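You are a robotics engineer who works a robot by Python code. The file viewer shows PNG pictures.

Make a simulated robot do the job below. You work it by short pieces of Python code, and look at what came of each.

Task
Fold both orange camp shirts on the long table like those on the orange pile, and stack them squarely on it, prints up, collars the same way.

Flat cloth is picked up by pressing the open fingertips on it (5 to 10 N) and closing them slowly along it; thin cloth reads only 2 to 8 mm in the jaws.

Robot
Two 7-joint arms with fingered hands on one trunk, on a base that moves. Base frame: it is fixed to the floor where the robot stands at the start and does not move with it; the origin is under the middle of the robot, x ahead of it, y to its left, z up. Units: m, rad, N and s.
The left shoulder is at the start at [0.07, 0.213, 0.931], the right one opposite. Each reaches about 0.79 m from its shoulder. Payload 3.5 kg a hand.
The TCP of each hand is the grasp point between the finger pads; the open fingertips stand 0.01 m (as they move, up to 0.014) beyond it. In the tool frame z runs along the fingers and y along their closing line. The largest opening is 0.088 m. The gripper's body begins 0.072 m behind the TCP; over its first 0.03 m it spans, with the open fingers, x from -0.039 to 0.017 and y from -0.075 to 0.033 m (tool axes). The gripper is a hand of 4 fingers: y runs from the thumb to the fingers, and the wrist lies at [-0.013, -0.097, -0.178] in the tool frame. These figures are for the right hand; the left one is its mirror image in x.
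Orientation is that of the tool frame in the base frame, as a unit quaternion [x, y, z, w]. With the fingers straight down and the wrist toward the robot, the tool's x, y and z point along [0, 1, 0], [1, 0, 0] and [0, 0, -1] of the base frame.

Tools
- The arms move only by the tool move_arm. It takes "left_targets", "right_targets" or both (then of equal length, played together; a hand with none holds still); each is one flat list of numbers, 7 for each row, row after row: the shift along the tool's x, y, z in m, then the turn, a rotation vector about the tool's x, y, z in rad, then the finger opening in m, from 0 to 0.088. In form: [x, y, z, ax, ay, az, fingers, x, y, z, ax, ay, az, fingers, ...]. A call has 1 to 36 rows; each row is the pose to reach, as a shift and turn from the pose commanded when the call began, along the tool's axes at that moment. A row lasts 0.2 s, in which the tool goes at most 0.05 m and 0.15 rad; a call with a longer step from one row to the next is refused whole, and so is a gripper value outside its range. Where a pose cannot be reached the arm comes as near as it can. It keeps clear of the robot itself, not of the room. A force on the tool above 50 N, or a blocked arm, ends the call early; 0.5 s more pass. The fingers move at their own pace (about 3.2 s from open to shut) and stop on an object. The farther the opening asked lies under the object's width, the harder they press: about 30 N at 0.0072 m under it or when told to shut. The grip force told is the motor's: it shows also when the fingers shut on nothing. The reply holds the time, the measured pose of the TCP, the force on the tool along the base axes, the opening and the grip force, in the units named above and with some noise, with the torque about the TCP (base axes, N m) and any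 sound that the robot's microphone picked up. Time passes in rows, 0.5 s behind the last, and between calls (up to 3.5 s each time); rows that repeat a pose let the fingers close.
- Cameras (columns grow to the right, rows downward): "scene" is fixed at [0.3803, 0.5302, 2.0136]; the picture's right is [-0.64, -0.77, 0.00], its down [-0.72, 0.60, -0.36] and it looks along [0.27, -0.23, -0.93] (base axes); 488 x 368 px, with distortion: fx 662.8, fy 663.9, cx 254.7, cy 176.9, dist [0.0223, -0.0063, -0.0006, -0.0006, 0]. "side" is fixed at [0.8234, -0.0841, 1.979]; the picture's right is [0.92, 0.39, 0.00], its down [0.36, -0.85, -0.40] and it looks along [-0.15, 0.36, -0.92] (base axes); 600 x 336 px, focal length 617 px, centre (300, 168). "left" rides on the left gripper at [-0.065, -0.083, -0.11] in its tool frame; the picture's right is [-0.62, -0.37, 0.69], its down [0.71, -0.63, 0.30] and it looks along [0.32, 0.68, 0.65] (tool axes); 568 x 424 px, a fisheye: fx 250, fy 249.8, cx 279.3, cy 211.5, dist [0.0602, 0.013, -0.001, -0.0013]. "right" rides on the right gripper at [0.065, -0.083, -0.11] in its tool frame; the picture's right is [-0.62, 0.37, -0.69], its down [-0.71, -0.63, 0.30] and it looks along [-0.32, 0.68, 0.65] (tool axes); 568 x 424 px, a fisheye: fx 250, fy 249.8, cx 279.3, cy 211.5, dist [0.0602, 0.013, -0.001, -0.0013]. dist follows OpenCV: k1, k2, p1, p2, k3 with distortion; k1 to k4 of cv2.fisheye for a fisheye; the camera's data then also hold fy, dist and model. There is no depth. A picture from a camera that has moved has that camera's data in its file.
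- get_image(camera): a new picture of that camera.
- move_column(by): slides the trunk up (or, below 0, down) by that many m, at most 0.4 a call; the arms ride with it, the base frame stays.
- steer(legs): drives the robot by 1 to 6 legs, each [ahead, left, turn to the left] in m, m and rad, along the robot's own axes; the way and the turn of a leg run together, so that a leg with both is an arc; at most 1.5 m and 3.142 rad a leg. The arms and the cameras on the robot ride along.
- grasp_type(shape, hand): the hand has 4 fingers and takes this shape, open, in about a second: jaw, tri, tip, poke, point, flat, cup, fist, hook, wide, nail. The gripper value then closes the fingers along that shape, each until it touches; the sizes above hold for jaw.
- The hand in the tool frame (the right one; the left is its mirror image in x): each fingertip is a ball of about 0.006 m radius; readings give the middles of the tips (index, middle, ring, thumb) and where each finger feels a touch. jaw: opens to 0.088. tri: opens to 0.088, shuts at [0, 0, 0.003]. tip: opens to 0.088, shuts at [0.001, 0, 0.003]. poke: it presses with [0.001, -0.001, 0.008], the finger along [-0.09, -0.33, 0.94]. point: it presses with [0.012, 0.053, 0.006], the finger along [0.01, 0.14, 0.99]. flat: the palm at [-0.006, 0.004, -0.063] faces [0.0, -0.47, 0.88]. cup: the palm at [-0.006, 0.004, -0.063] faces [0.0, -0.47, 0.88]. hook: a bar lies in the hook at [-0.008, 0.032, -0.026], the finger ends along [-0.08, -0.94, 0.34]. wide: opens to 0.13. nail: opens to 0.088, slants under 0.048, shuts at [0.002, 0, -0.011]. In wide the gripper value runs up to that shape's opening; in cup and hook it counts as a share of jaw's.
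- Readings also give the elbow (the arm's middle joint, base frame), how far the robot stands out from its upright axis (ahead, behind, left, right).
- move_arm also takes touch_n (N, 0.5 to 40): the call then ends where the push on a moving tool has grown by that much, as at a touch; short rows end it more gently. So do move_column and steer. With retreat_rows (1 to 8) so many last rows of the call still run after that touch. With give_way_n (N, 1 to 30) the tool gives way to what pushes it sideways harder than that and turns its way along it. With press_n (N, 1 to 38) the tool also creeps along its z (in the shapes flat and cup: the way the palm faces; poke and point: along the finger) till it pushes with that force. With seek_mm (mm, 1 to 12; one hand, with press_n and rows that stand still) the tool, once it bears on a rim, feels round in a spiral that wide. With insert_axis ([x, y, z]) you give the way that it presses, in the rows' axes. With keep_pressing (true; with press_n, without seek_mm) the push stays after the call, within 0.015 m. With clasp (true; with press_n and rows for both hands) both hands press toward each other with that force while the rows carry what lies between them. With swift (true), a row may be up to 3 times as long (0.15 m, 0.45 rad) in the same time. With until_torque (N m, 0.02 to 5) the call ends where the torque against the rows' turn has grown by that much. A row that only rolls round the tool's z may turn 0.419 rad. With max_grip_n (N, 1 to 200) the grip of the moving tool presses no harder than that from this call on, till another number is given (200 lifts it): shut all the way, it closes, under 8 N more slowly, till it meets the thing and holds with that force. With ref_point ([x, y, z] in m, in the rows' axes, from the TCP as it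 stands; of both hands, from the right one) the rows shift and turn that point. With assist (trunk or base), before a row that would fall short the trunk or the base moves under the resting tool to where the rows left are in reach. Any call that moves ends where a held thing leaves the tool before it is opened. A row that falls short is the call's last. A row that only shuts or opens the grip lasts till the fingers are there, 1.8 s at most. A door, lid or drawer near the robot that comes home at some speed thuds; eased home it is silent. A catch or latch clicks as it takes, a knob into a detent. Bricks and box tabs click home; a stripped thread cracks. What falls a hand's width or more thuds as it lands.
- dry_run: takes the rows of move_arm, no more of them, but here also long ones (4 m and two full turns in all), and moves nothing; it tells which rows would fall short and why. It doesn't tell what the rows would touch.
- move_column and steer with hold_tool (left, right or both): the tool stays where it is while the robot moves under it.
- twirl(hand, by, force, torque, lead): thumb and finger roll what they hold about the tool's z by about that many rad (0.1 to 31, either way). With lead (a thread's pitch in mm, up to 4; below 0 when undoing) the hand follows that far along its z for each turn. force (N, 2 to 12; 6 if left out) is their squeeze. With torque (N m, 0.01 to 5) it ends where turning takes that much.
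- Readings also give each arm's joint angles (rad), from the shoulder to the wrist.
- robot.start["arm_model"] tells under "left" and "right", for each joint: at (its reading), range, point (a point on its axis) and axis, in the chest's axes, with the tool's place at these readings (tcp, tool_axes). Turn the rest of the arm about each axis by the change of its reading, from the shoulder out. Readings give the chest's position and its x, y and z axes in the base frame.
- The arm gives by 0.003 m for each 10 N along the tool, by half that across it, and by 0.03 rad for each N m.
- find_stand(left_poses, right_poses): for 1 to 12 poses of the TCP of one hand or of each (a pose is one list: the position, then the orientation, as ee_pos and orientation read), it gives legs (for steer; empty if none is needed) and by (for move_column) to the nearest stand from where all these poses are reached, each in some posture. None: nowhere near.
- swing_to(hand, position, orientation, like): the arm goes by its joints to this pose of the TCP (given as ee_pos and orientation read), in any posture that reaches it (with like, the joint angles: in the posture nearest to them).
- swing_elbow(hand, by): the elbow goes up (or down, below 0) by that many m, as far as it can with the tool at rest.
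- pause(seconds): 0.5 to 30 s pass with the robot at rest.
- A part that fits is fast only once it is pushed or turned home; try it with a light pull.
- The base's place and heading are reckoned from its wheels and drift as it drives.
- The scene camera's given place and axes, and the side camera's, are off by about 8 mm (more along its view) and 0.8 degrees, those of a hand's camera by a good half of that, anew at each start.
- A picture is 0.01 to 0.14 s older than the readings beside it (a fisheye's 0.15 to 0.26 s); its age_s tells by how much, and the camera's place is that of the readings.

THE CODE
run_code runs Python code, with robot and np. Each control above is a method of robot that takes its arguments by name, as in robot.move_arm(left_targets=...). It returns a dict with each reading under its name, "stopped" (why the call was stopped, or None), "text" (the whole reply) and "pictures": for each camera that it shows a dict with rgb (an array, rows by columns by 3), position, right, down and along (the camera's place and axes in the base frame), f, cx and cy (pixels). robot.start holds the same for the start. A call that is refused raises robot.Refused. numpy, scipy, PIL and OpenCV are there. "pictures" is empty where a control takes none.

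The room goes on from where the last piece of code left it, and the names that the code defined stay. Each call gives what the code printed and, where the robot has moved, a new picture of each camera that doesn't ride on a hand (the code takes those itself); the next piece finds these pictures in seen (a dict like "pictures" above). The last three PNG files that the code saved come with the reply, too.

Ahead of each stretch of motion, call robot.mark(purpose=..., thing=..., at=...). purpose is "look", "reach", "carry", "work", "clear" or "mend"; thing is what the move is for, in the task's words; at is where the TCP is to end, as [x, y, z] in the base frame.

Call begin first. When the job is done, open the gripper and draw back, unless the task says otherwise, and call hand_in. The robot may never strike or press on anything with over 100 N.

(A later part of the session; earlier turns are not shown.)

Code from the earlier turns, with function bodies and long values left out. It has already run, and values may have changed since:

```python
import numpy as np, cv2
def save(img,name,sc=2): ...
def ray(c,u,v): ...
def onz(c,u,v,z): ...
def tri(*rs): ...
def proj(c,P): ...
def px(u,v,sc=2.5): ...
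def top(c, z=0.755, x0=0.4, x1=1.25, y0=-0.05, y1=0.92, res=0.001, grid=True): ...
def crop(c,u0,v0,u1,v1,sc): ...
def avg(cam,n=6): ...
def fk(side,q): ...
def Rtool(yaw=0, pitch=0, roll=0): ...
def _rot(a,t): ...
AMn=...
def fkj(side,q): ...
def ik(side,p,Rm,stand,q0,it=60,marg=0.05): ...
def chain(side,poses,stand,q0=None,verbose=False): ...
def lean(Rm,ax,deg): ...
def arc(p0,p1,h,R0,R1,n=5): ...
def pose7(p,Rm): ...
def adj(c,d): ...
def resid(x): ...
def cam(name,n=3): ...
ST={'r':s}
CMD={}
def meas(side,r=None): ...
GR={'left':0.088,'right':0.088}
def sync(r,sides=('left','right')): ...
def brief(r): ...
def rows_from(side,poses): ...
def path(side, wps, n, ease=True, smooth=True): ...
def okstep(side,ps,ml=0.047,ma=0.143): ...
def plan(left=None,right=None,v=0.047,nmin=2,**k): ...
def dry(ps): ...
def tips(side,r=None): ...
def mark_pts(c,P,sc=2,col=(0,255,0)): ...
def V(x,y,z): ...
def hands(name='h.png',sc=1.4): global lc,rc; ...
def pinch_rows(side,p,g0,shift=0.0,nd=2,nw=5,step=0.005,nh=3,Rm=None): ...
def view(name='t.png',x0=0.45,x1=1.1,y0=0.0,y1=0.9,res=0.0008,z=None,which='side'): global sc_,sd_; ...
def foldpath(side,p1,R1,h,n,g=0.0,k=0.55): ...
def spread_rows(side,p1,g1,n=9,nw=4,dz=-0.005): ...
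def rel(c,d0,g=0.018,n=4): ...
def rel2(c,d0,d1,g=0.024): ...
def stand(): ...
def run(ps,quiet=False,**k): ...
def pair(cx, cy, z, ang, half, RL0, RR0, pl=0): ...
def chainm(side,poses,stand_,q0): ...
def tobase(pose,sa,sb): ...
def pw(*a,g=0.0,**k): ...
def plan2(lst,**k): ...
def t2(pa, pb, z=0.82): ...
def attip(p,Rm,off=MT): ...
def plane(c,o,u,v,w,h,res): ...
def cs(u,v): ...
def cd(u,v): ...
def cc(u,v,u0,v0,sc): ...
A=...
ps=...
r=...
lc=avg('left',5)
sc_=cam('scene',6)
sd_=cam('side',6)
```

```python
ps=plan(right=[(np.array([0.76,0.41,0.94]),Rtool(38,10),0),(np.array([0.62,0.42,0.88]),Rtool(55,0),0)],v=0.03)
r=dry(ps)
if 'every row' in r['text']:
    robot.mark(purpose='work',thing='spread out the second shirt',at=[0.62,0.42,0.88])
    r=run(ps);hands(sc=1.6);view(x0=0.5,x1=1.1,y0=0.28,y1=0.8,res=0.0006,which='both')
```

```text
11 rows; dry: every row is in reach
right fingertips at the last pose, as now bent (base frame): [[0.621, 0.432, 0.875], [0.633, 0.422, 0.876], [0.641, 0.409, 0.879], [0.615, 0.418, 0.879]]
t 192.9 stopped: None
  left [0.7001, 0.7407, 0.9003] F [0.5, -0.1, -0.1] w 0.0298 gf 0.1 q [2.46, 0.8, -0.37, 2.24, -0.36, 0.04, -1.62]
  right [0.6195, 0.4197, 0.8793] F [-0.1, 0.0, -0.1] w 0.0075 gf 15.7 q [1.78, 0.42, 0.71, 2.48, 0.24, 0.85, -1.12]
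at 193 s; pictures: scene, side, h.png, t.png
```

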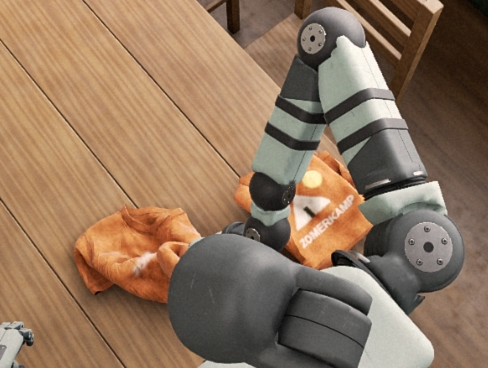

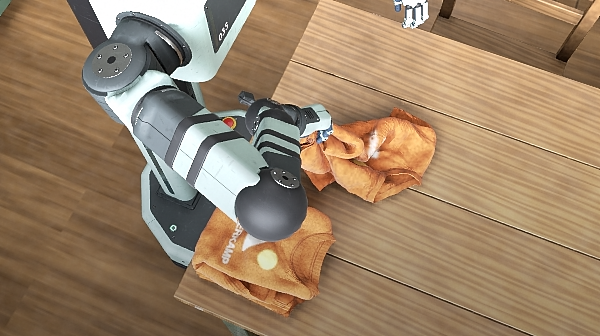

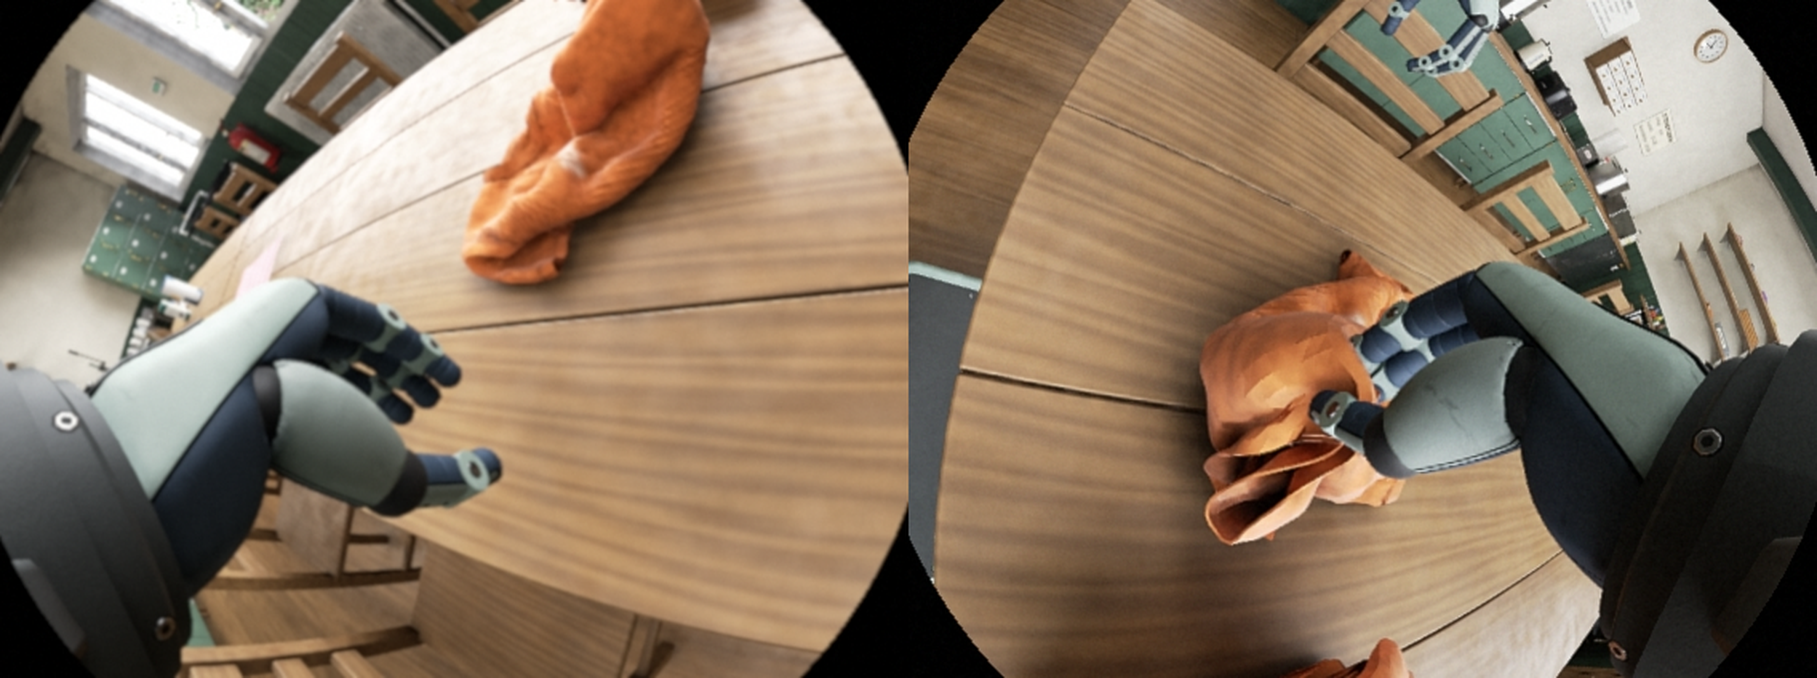

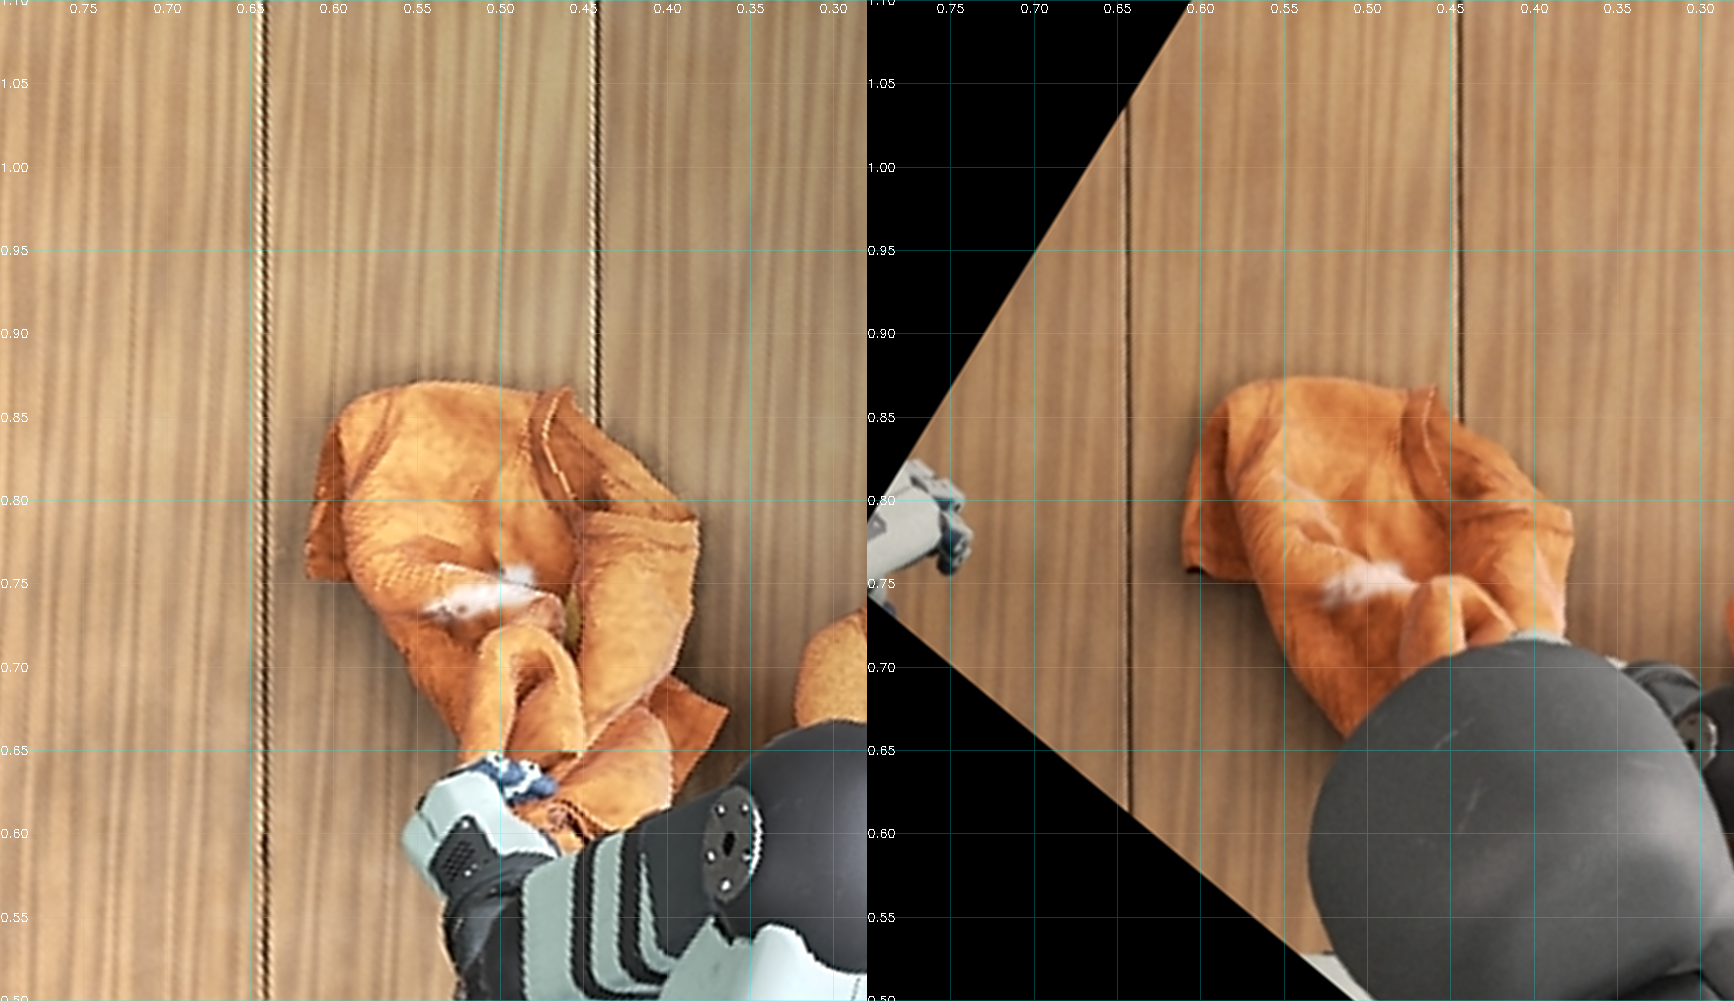

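```python
ps=plan(right=[(np.array([0.585,0.47,0.83]),Rtool(62,0),0),(np.array([0.575,0.49,0.80]),Rtool(66,0),0)],left=[(np.array([0.80,0.64,0.87]),Rtool(-25,0),0.03),(np.array([0.845,0.58,0.84]),Rtool(-12,0),0.03)],v=0.04)
eR=ps['right'][-1];eL=ps['left'][-1]
ps['right']+=[(eR[0],eR[1],0.02),(eR[0],eR[1],0.035),(eR[0]+[0,0,0.004],eR[1],0.045),(eR[0]+[0,0,0.012],eR[1],0.05),(eR[0]+[0,0,0.03],eR[1],0.05),(eR[0]+[0.005,-0.005,0.06],eR[1],0.05)]
ps['left']+=[(eL[0]+np.array([0.006,-0.026,-0.035])*min(1,(i+1)/4),eL[1],0.03) for i in range(6)]
r=dry(ps)
if 'every row' in r['text']:
    robot.mark(purpose='reach',thing='left shoulder of the second shirt',at=[0.855,0.55,0.80])
    r=run(ps)
    p2=plan(right=[(np.array([0.66,0.40,0.93]),Rtool(55),0.04),(np.array([0.82,0.27,0.93]),Rtool(30),0.03)]);r=dry(p2)
    if 'every row' in r['text']:r=run(p2)
    hands(sc=1.6);view(x0=0.45,x1=1.0,y0=0.28,y1=0.8,res=0.0006,which='both')
```

```text
13 rows; dry: every row is in reach
left fingertips at the last pose, as now bent (base frame): [[0.87, 0.545, 0.801], [0.873, 0.559, 0.802], [0.877, 0.573, 0.805], [0.829, 0.559, 0.802]]
right fingertips at the last pose, as now bent (base frame): [[0.58, 0.496, 0.855], [0.592, 0.488, 0.857], [0.603, 0.479, 0.859], [0.576, 0.482, 0.859]]
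t 196.7 stopped: None
  left [0.8511, 0.5541, 0.8053] F [0.3, -0.1, -0.1] w 0.0298 gf 0.1 q [1.8, 0.13, 0.44, 1.73, 0.27, 0.54, -0.32]
  right [0.58, 0.4842, 0.8588] F [-0.2, 0.0, -0.1] w 0.0498 gf 0.1 q [1.66, 0.14, 0.83, 2.38, 0.36, 0.88, -1.03]
9 rows; dry: every row is in reach
right fingertips at the last pose, as now bent (base frame): [[0.844, 0.289, 0.926], [0.852, 0.276, 0.926], [0.858, 0.265, 0.929], [0.792, 0.253, 0.926]]
t 199.1 stopped: None
  left [0.851, 0.5535, 0.8056] F [0.5, -0.2, -0.1] w 0.0298 gf 0.1 q [1.8, 0.13, 0.44, 1.73, 0.27, 0.54, -0.32]
  right [0.82, 0.2689, 0.9286] F [-0.1, 0.1, 0.1] w 0.0303 gf 0.0 q [2.07, 0.84, 0.67, 2.06, 0.41, 0.28, -1.08]
at 199 s; pictures: scene, side, h.png, t.png
```

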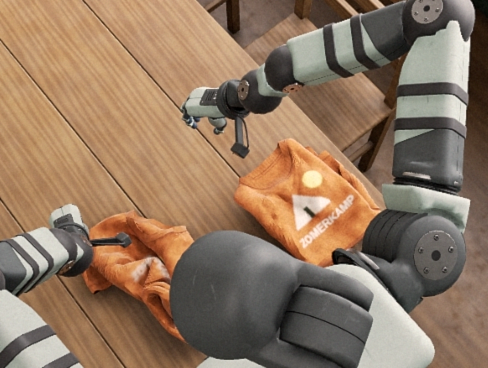

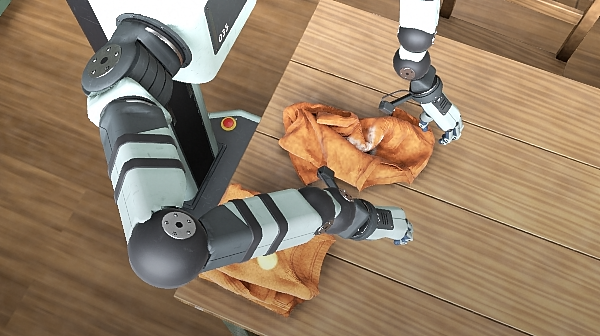

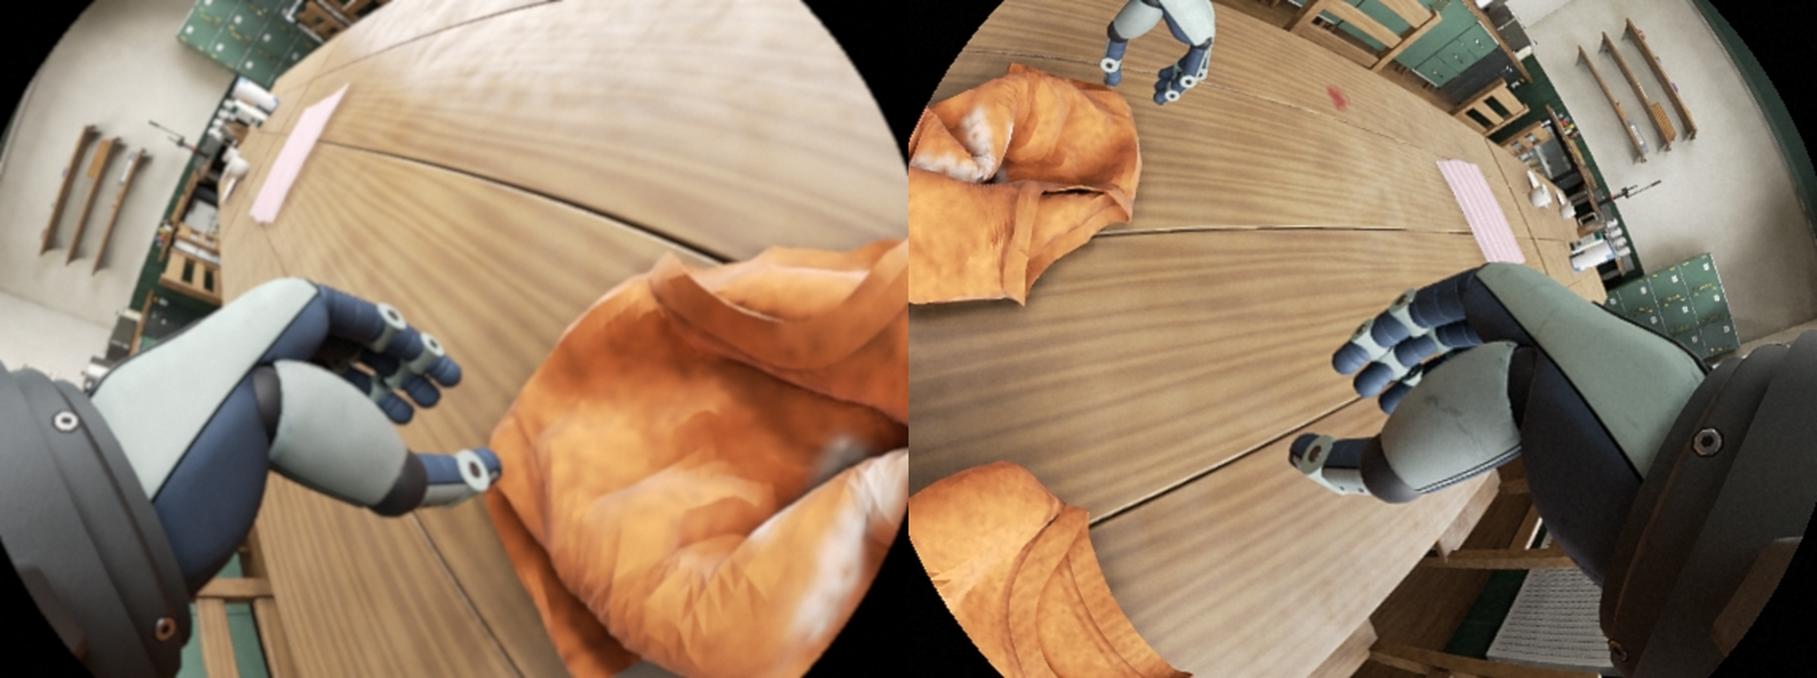

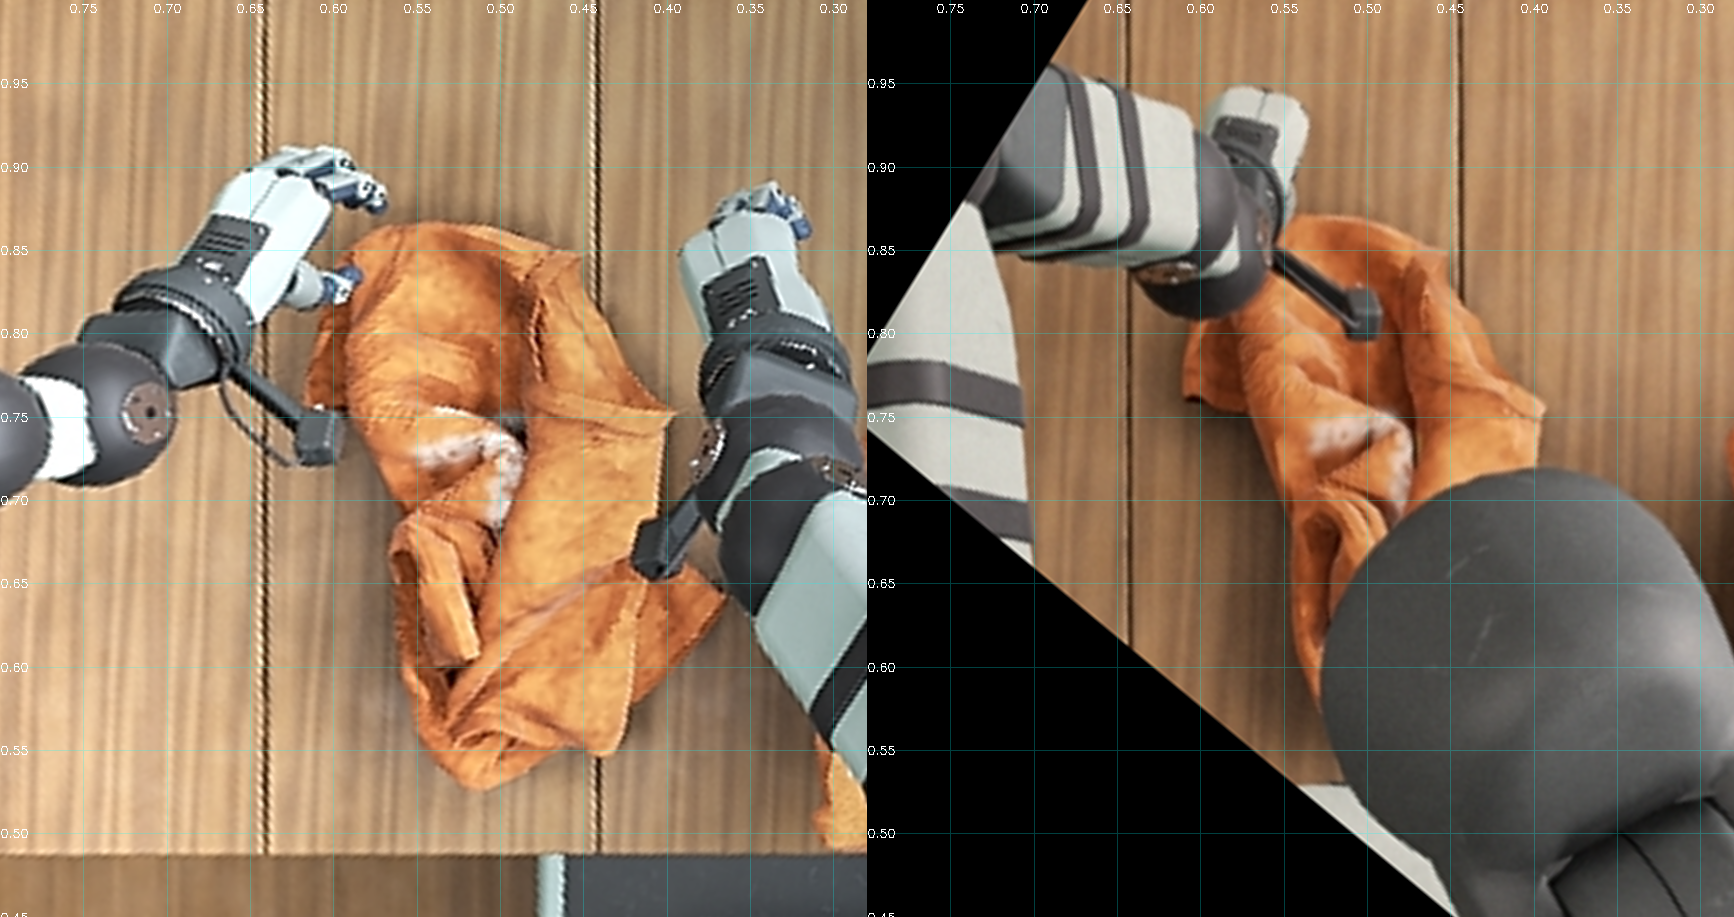

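```python
import inspect
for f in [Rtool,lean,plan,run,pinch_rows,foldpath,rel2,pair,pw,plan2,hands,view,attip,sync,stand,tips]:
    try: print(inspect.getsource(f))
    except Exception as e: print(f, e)
view(0.45,1.15,0.0,0.9,0.001,0.755,'both')
hands(1.5)
print(CMD, GR)
```

```text
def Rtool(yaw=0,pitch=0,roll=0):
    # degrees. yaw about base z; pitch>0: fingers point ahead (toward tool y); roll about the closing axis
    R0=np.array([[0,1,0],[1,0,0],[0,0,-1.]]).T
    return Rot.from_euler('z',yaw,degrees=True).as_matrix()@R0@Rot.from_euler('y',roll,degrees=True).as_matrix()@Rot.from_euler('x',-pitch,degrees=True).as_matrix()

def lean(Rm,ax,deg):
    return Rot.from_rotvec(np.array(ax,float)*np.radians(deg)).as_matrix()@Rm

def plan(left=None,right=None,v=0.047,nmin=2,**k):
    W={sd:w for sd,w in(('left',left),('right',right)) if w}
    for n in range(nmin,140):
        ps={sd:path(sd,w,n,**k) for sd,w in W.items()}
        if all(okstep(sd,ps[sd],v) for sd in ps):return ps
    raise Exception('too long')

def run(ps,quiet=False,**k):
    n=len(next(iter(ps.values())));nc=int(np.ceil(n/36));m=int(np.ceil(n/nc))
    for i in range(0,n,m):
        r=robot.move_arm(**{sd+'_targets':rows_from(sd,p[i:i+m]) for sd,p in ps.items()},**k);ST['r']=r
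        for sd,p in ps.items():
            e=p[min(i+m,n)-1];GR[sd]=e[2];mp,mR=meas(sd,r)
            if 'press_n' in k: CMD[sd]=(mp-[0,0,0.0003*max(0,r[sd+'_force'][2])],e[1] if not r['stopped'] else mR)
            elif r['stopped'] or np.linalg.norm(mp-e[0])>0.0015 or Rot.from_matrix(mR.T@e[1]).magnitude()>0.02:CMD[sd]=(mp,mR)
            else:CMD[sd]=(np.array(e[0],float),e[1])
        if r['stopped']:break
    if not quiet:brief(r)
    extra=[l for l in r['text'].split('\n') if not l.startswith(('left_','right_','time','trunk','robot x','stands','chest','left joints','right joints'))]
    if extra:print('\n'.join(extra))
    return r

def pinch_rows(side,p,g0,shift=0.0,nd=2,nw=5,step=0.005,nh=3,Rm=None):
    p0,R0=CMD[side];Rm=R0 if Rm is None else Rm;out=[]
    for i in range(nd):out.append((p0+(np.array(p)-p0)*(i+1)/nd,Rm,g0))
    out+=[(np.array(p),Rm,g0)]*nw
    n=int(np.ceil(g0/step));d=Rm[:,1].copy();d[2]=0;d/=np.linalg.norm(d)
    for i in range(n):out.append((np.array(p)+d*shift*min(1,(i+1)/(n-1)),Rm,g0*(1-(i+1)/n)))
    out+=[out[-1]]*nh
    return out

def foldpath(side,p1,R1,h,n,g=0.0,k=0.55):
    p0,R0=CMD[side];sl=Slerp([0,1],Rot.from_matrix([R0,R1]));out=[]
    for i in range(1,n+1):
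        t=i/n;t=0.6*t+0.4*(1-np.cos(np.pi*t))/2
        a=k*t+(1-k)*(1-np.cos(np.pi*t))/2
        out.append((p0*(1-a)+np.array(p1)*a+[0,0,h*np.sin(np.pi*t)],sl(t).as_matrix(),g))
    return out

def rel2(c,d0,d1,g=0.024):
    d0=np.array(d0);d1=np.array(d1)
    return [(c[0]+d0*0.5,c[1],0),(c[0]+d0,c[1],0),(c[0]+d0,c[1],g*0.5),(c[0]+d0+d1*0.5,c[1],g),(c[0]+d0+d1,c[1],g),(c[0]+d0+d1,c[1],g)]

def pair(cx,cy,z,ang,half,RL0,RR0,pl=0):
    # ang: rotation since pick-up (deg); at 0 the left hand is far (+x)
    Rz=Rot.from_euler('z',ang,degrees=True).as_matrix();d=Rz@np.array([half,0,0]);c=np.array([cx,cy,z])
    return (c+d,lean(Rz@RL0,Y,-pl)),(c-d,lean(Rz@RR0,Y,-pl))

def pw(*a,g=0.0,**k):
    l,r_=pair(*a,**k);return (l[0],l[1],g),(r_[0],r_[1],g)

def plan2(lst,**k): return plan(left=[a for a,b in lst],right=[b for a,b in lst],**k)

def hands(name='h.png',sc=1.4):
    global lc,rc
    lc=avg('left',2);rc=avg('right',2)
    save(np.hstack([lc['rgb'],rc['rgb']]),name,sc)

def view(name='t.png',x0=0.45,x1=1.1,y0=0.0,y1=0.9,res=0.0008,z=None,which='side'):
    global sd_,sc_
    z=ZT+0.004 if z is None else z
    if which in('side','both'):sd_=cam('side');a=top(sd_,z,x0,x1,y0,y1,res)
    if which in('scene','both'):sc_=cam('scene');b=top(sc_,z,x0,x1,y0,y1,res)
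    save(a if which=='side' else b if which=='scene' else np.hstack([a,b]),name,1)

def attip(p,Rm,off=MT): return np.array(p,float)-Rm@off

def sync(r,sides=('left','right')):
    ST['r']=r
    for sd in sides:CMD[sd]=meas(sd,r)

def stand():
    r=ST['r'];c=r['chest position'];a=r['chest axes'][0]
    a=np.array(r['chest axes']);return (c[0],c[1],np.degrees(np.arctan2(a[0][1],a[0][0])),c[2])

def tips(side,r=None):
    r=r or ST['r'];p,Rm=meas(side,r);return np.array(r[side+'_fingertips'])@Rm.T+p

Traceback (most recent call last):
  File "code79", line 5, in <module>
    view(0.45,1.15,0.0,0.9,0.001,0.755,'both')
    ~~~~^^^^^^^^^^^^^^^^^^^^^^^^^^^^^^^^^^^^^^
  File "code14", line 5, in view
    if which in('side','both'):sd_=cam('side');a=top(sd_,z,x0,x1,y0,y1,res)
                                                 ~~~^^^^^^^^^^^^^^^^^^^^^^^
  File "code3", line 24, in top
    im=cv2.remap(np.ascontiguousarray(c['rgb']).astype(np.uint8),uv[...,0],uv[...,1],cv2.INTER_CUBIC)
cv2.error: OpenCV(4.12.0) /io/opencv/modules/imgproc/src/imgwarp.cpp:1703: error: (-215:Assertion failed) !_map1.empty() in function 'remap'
at 199 s; pictures: none, as the robot has not moved
```

```python
view('t.png',0.45,1.15,0.0,0.9,0.001,0.755,'both')
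hands('h.png',1.5)
print(CMD, GR)
```

```text
{'left': (array([0.851, 0.554, 0.805]), array([[ 0.20791169,  0.9781476 ,  0.        ],
       [ 0.9781476 , -0.20791169,  0.        ],
       [ 0.        ,  0.        , -1.        ]])), 'right': (array([0.82  , 0.2689, 0.9286]), array([[-0.50384264,  0.86378254,  0.0047234 ],
       [ 0.86379455,  0.50382664,  0.00420725],
       [ 0.00125437,  0.00619984, -0.99997999]]))} {'left': 0.03, 'right': np.float64(0.03)}
at 199 s; pictures: t.png, h.png
```

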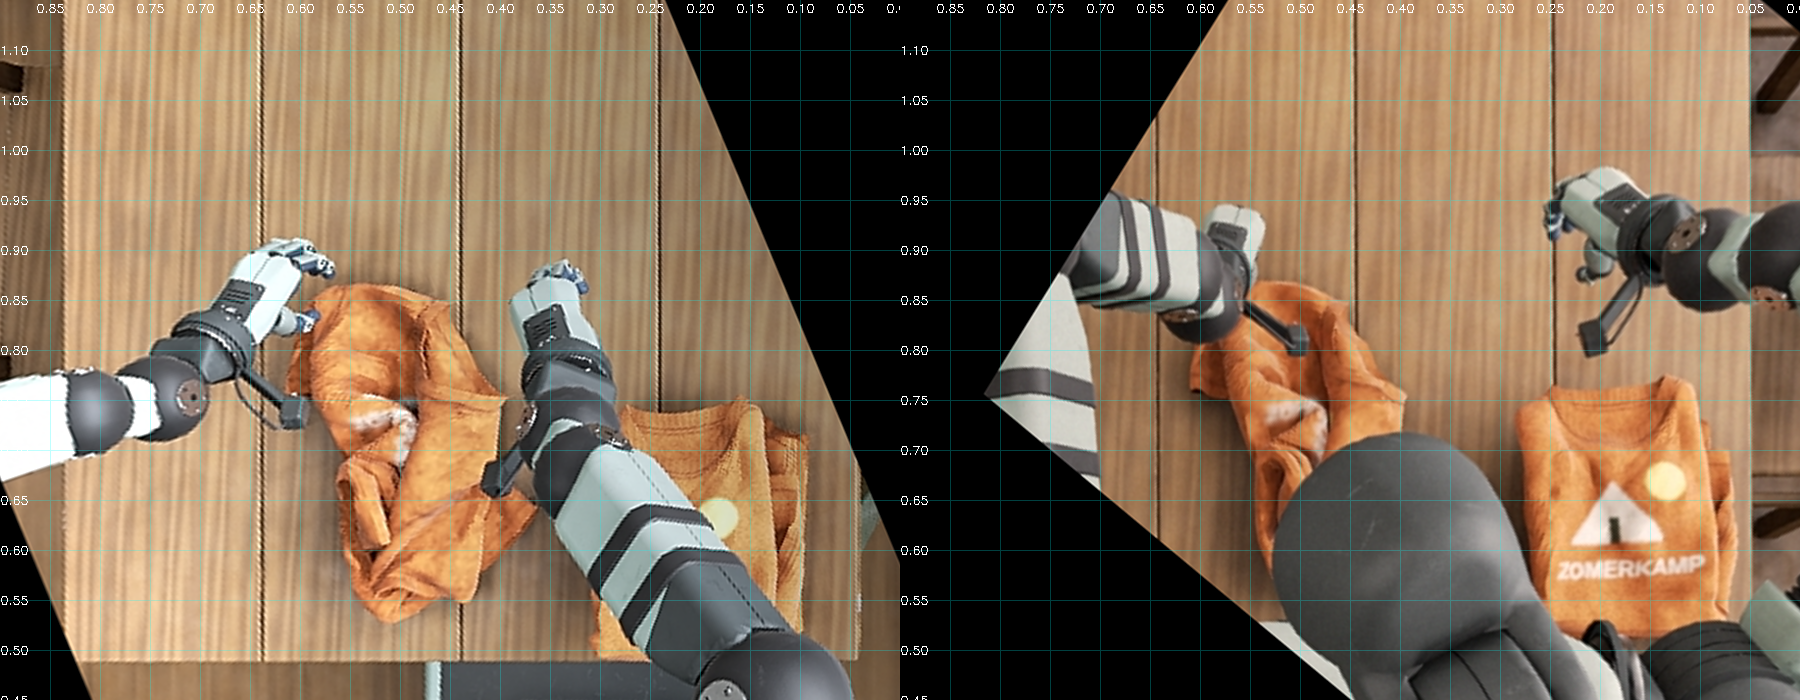

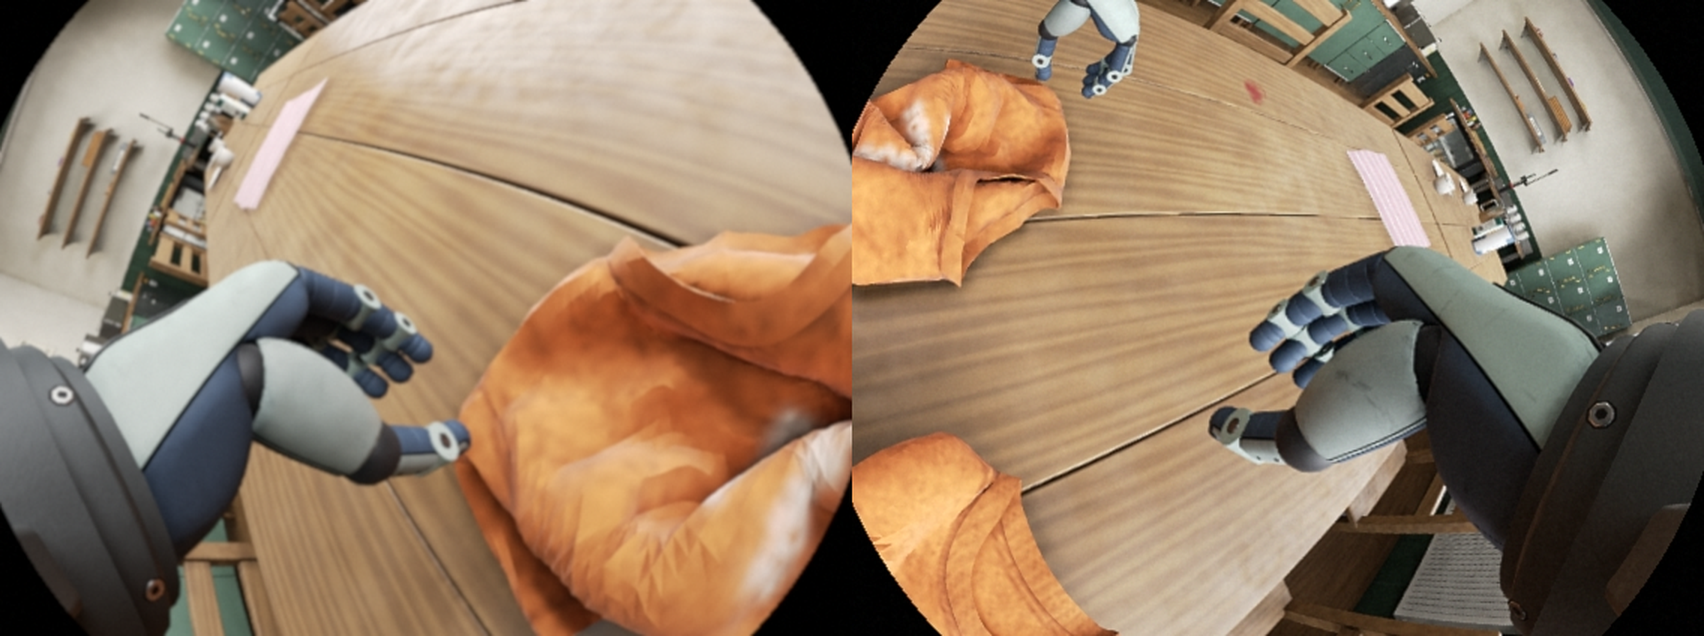

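```python
sd_=cam('side',6);sc_=cam('scene',6)
a=top(sd_,0.765,0.5,0.93,0.33,0.68,0.0005);b=top(sc_,0.765,0.5,0.93,0.33,0.68,0.0005)
save(np.hstack([a,b]),'t.png',1)
lc=avg('left',4);rc=avg('right',4)
a=top(lc,0.765,0.65,0.93,0.38,0.66,0.0004);b=top(rc,0.765,0.65,0.93,0.38,0.66,0.0004)
save(np.hstack([a,b]),'h.png',1)
print(tips('left'))
```

```text
[[0.87000494 0.54479939 0.80174363]
 [0.87332073 0.55758889 0.80209627]
 [0.87704788 0.57180959 0.80605478]
 [0.82885852 0.55757888 0.80213915]]
at 199 s; pictures: t.png, h.png
```

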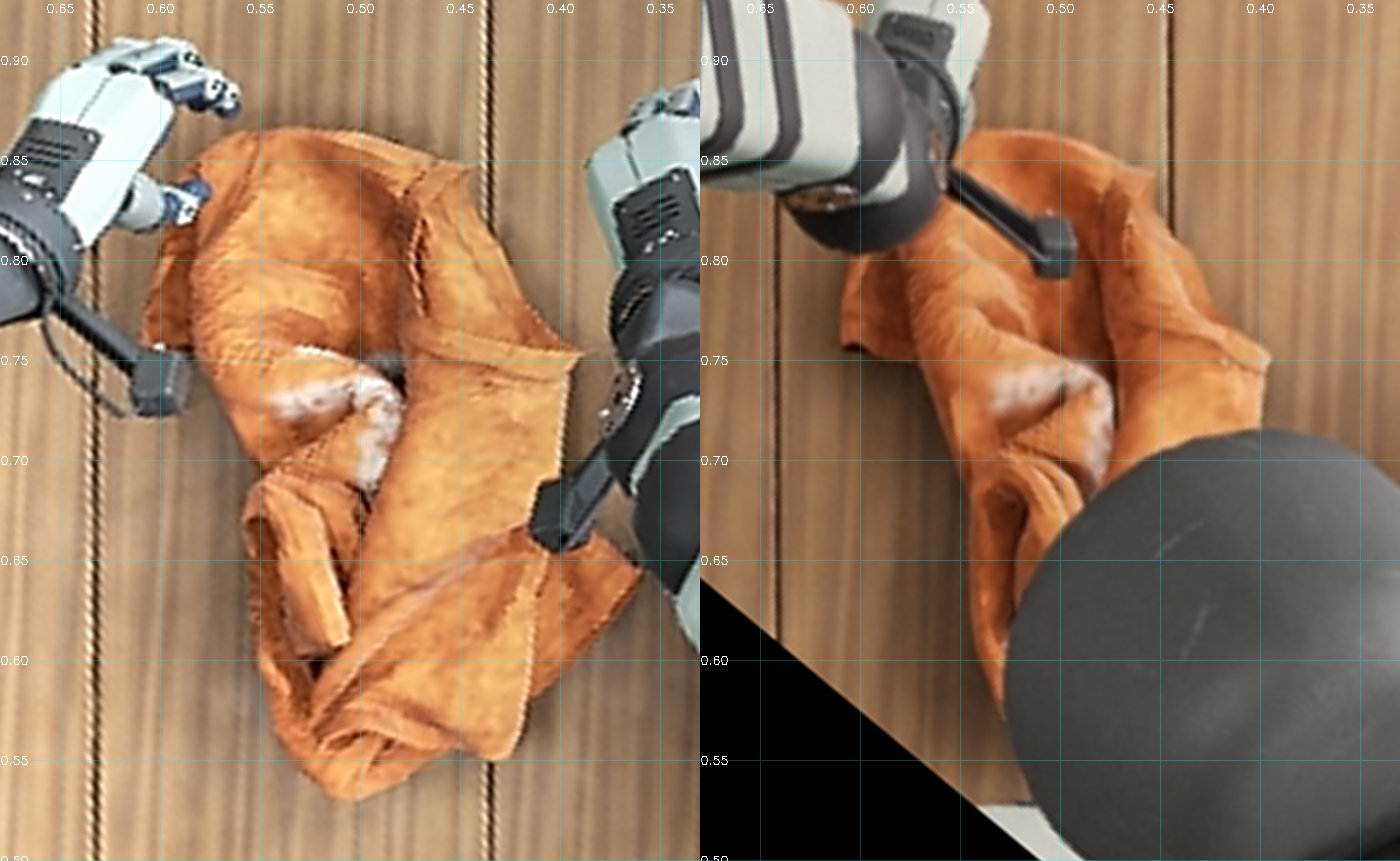

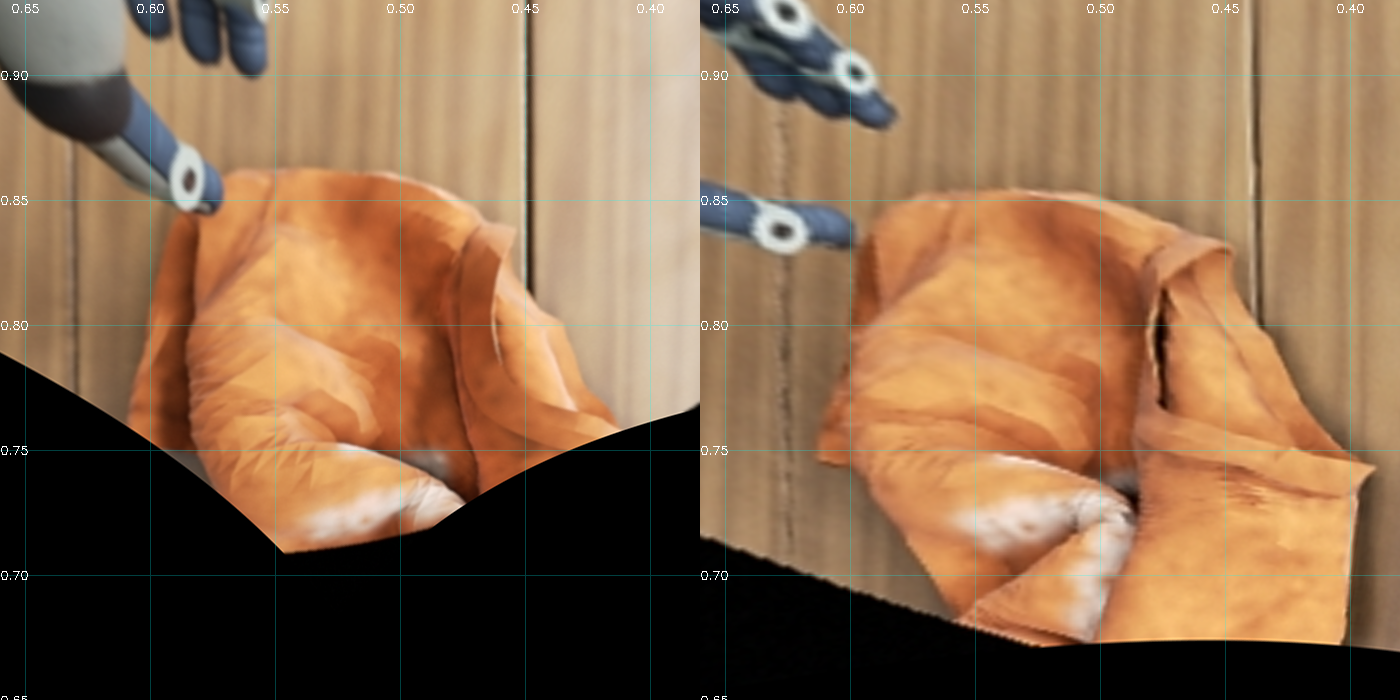

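```python
p=V(0.852,0.535,0.766)
robot.mark(purpose='reach',thing='left shoulder of the second orange camp shirt',at=p.tolist())
ps={'left':pinch_rows('left',p,0.026,shift=-0.008,nd=3,nw=4,Rm=Rtool(-8))}
r=run(ps,press_n=7,max_grip_n=16)
print(tips('left'))
hands('h.png',1.5)
```

```text
t 202.5 stopped: None
  left [0.8423, 0.5358, 0.7597] F [2.2, 0.9, 8.0] w 0.009 gf 16.7 q [1.64, 0.06, 0.46, 1.61, 0.34, 0.61, -0.21]
  right [0.8197, 0.2689, 0.9286] F [-0.3, 0.0, 0.0] w 0.0303 gf 0.0 q [2.07, 0.84, 0.67, 2.06, 0.41, 0.28, -1.08]
[[0.85134173 0.52870643 0.75697631]
 [0.85409555 0.54296532 0.75756852]
 [0.85146598 0.55705368 0.7596236 ]
 [0.83947728 0.53507572 0.75948171]]
at 203 s; pictures: scene, side, h.png
```

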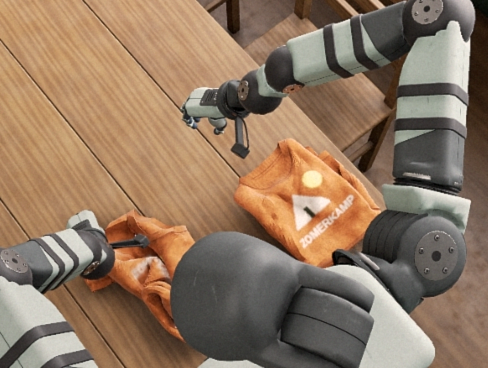

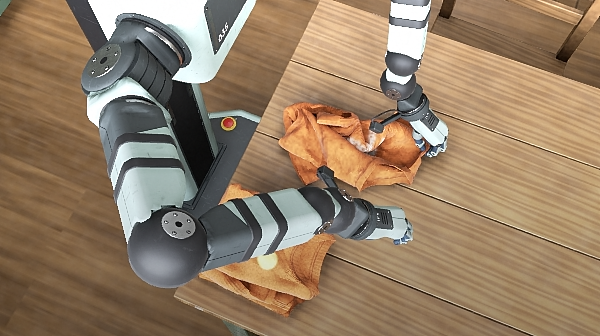

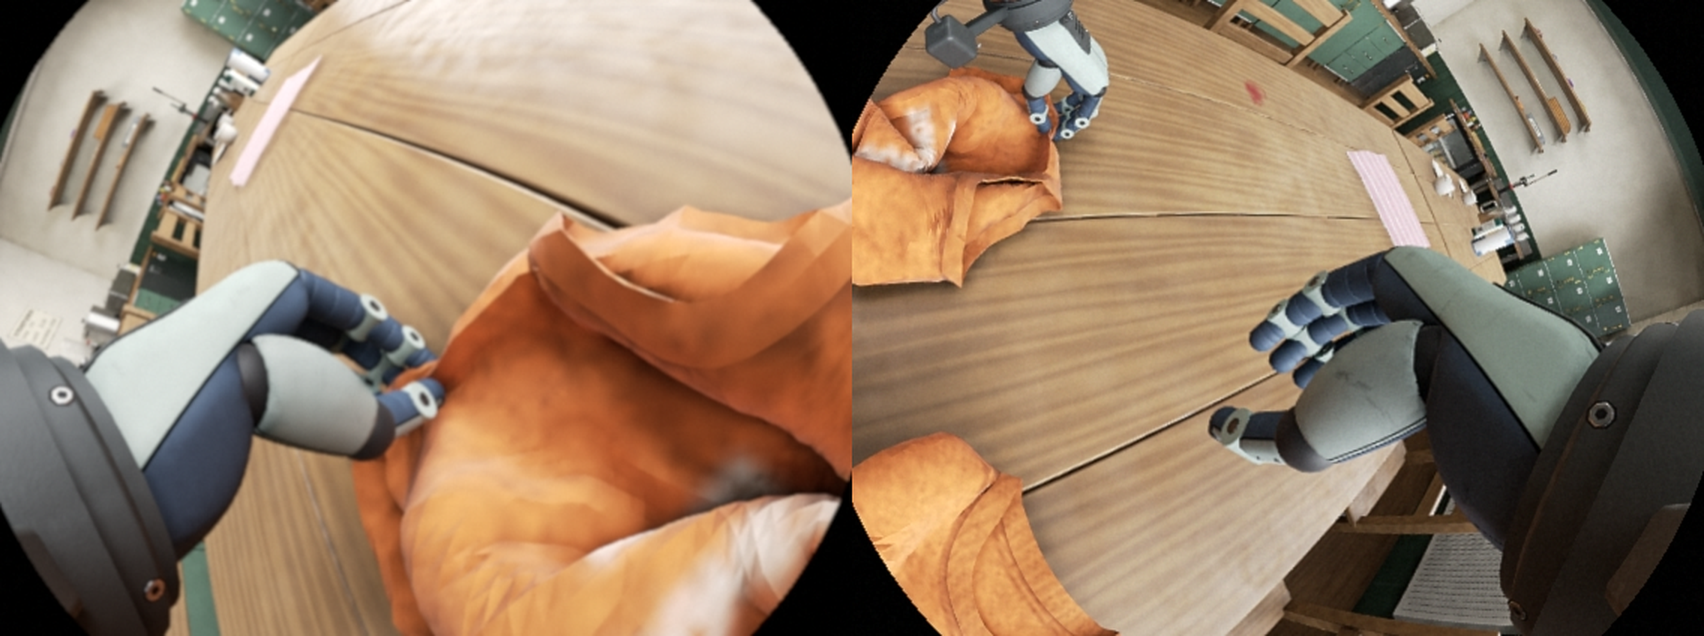

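```python
qr=np.array(ST['r']['right_joint angles']);ql=np.array(ST['r']['left_joint angles'])
print(AMn['right']['rg'])
for st in [(0.335,0.451,0,1.21),(0.25,0.57,0,1.21),(0.25,0.57,-20,1.21)]:
    for p in [(0.675,0.415),(0.70,0.48),(0.74,0.50)]:
        row=[]
        for yaw in (-70,-50,-35,-20,-5,10,25):
            poses=[(V(p[0],p[1],0.765+0.15*(1-t)),Rtool(30+(yaw-30)*t)) for t in np.linspace(0,1,6)]
            e,m,q=chainm('right',poses,st,qr)
            row.append('%d:%.3f/%.2f'%(yaw,e,m))
        print(st,p,' '.join(row))
```

```text
[[-1.15192  2.96706]
 [-0.40143  2.56563]
 [-2.56563  2.56563]
 [ 0.03491  2.51327]
 [-1.46608  1.46608]
 [-2.00713  2.00713]
 [-3.00197  3.00197]]
(0.335, 0.451, 0, 1.21) (0.675, 0.415) -70:0.024/0.05 -50:0.020/0.05 -35:0.012/0.05 -20:0.001/0.05 -5:0.000/0.05 10:0.000/0.06 25:0.000/0.06
(0.335, 0.451, 0, 1.21) (0.7, 0.48) -70:0.057/0.05 -50:0.044/0.05 -35:0.028/0.05 -20:0.009/0.05 -5:0.000/0.05 10:0.000/0.12 25:0.000/0.26
(0.335, 0.451, 0, 1.21) (0.74, 0.5) -70:0.066/0.05 -50:0.045/0.05 -35:0.024/0.05 -20:0.000/0.05 -5:0.000/0.07 10:0.000/0.18 25:0.000/0.29
(0.25, 0.57, 0, 1.21) (0.675, 0.415) -70:0.000/0.05 -50:0.000/0.05 -35:0.000/0.13 -20:0.000/0.24 -5:0.000/0.24 10:0.000/0.24 25:0.000/0.24
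(0.25, 0.57, 0, 1.21) (0.7, 0.48) -70:0.000/0.05 -50:0.000/0.05 -35:0.000/0.13 -20:0.000/0.30 -5:0.000/0.36 10:0.000/0.36 25:0.000/0.36
(0.25, 0.57, 0, 1.21) (0.74, 0.5) -70:0.000/0.05 -50:0.000/0.08 -35:0.000/0.20 -20:0.000/0.39 -5:0.000/0.54 10:0.000/0.54 25:0.000/0.54
(0.25, 0.57, -20, 1.21) (0.675, 0.415) -70:0.009/0.05 -50:0.000/0.09 -35:0.000/0.26 -20:0.000/0.41 -5:0.000/0.51 10:0.000/0.54 25:0.000/0.54
(0.25, 0.57, -20, 1.21) (0.7, 0.48) -70:0.014/0.05 -50:0.001/0.05 -35:0.000/0.07 -20:0.000/0.18 -5:0.000/0.28 10:0.000/0.36 25:0.000/0.41
(0.25, 0.57, -20, 1.21) (0.74, 0.5) -70:0.009/0.05 -50:0.000/0.05 -35:0.000/0.05 -20:0.000/0.08 -5:0.000/0.18 10:0.000/0.26 25:0.000/0.30
at 203 s; pictures: none, as the robot has not moved
```

```python
robot.mark(purpose='work',thing='second orange camp shirt: draw its shoulders out',at=[0.785,0.68,0.82])
ps=plan(left=[(V(0.848,0.538,0.785),Rtool(-8),0.0),(V(0.868,0.56,0.815),Rtool(-15),0.0)],right=[(V(0.785,0.305,0.915),Rtool(-10),0.028)],v=0.03)
dry(ps);r=run(ps)
r=robot.steer(legs=[[0.25-0.335,0.57-0.451,0]]);sync(r);brief(r);print(stand())
view('t.png',0.45,1.0,0.25,0.85,0.0007,0.76,'both');hands('h.png',1.5)
```

```text
6 rows; dry: every row is in reach
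left fingertips at the last pose, as now bent (base frame): [[0.87, 0.552, 0.811], [0.874, 0.568, 0.812], [0.873, 0.581, 0.814], [0.859, 0.56, 0.814]]
right fingertips at the last pose, as now bent (base frame): [[0.803, 0.307, 0.912], [0.8, 0.293, 0.913], [0.799, 0.279, 0.916], [0.76, 0.309, 0.913]]
t 205.0 stopped: None
  left [0.8615, 0.561, 0.8132] F [0.2, -0.3, 0.0] w 0.0058 gf 16.6 q [1.83, 0.15, 0.39, 1.71, 0.18, 0.48, -0.4]
  right [0.7815, 0.3054, 0.9158] F [-0.2, 0.0, -0.1] w 0.0287 gf 0.1 q [2.02, 0.34, 0.78, 2.21, 1.06, 0.61, 0.38]
t 207.0 stopped: None
  left [0.7788, 0.6782, 0.8133] F [0.3, -0.4, -0.2] w 0.0058 gf 15.9 q [1.83, 0.15, 0.39, 1.71, 0.18, 0.48, -0.4]
  right [0.6988, 0.4227, 0.9155] F [-0.3, -0.2, 0.1] w 0.0287 gf 0.0 q [2.02, 0.34, 0.78, 2.21, 1.06, 0.6, 0.38]
(0.256, 0.5694, np.float64(0.04583661383198991), 1.2108)
at 208 s; pictures: scene, side, t.png, h.png
```

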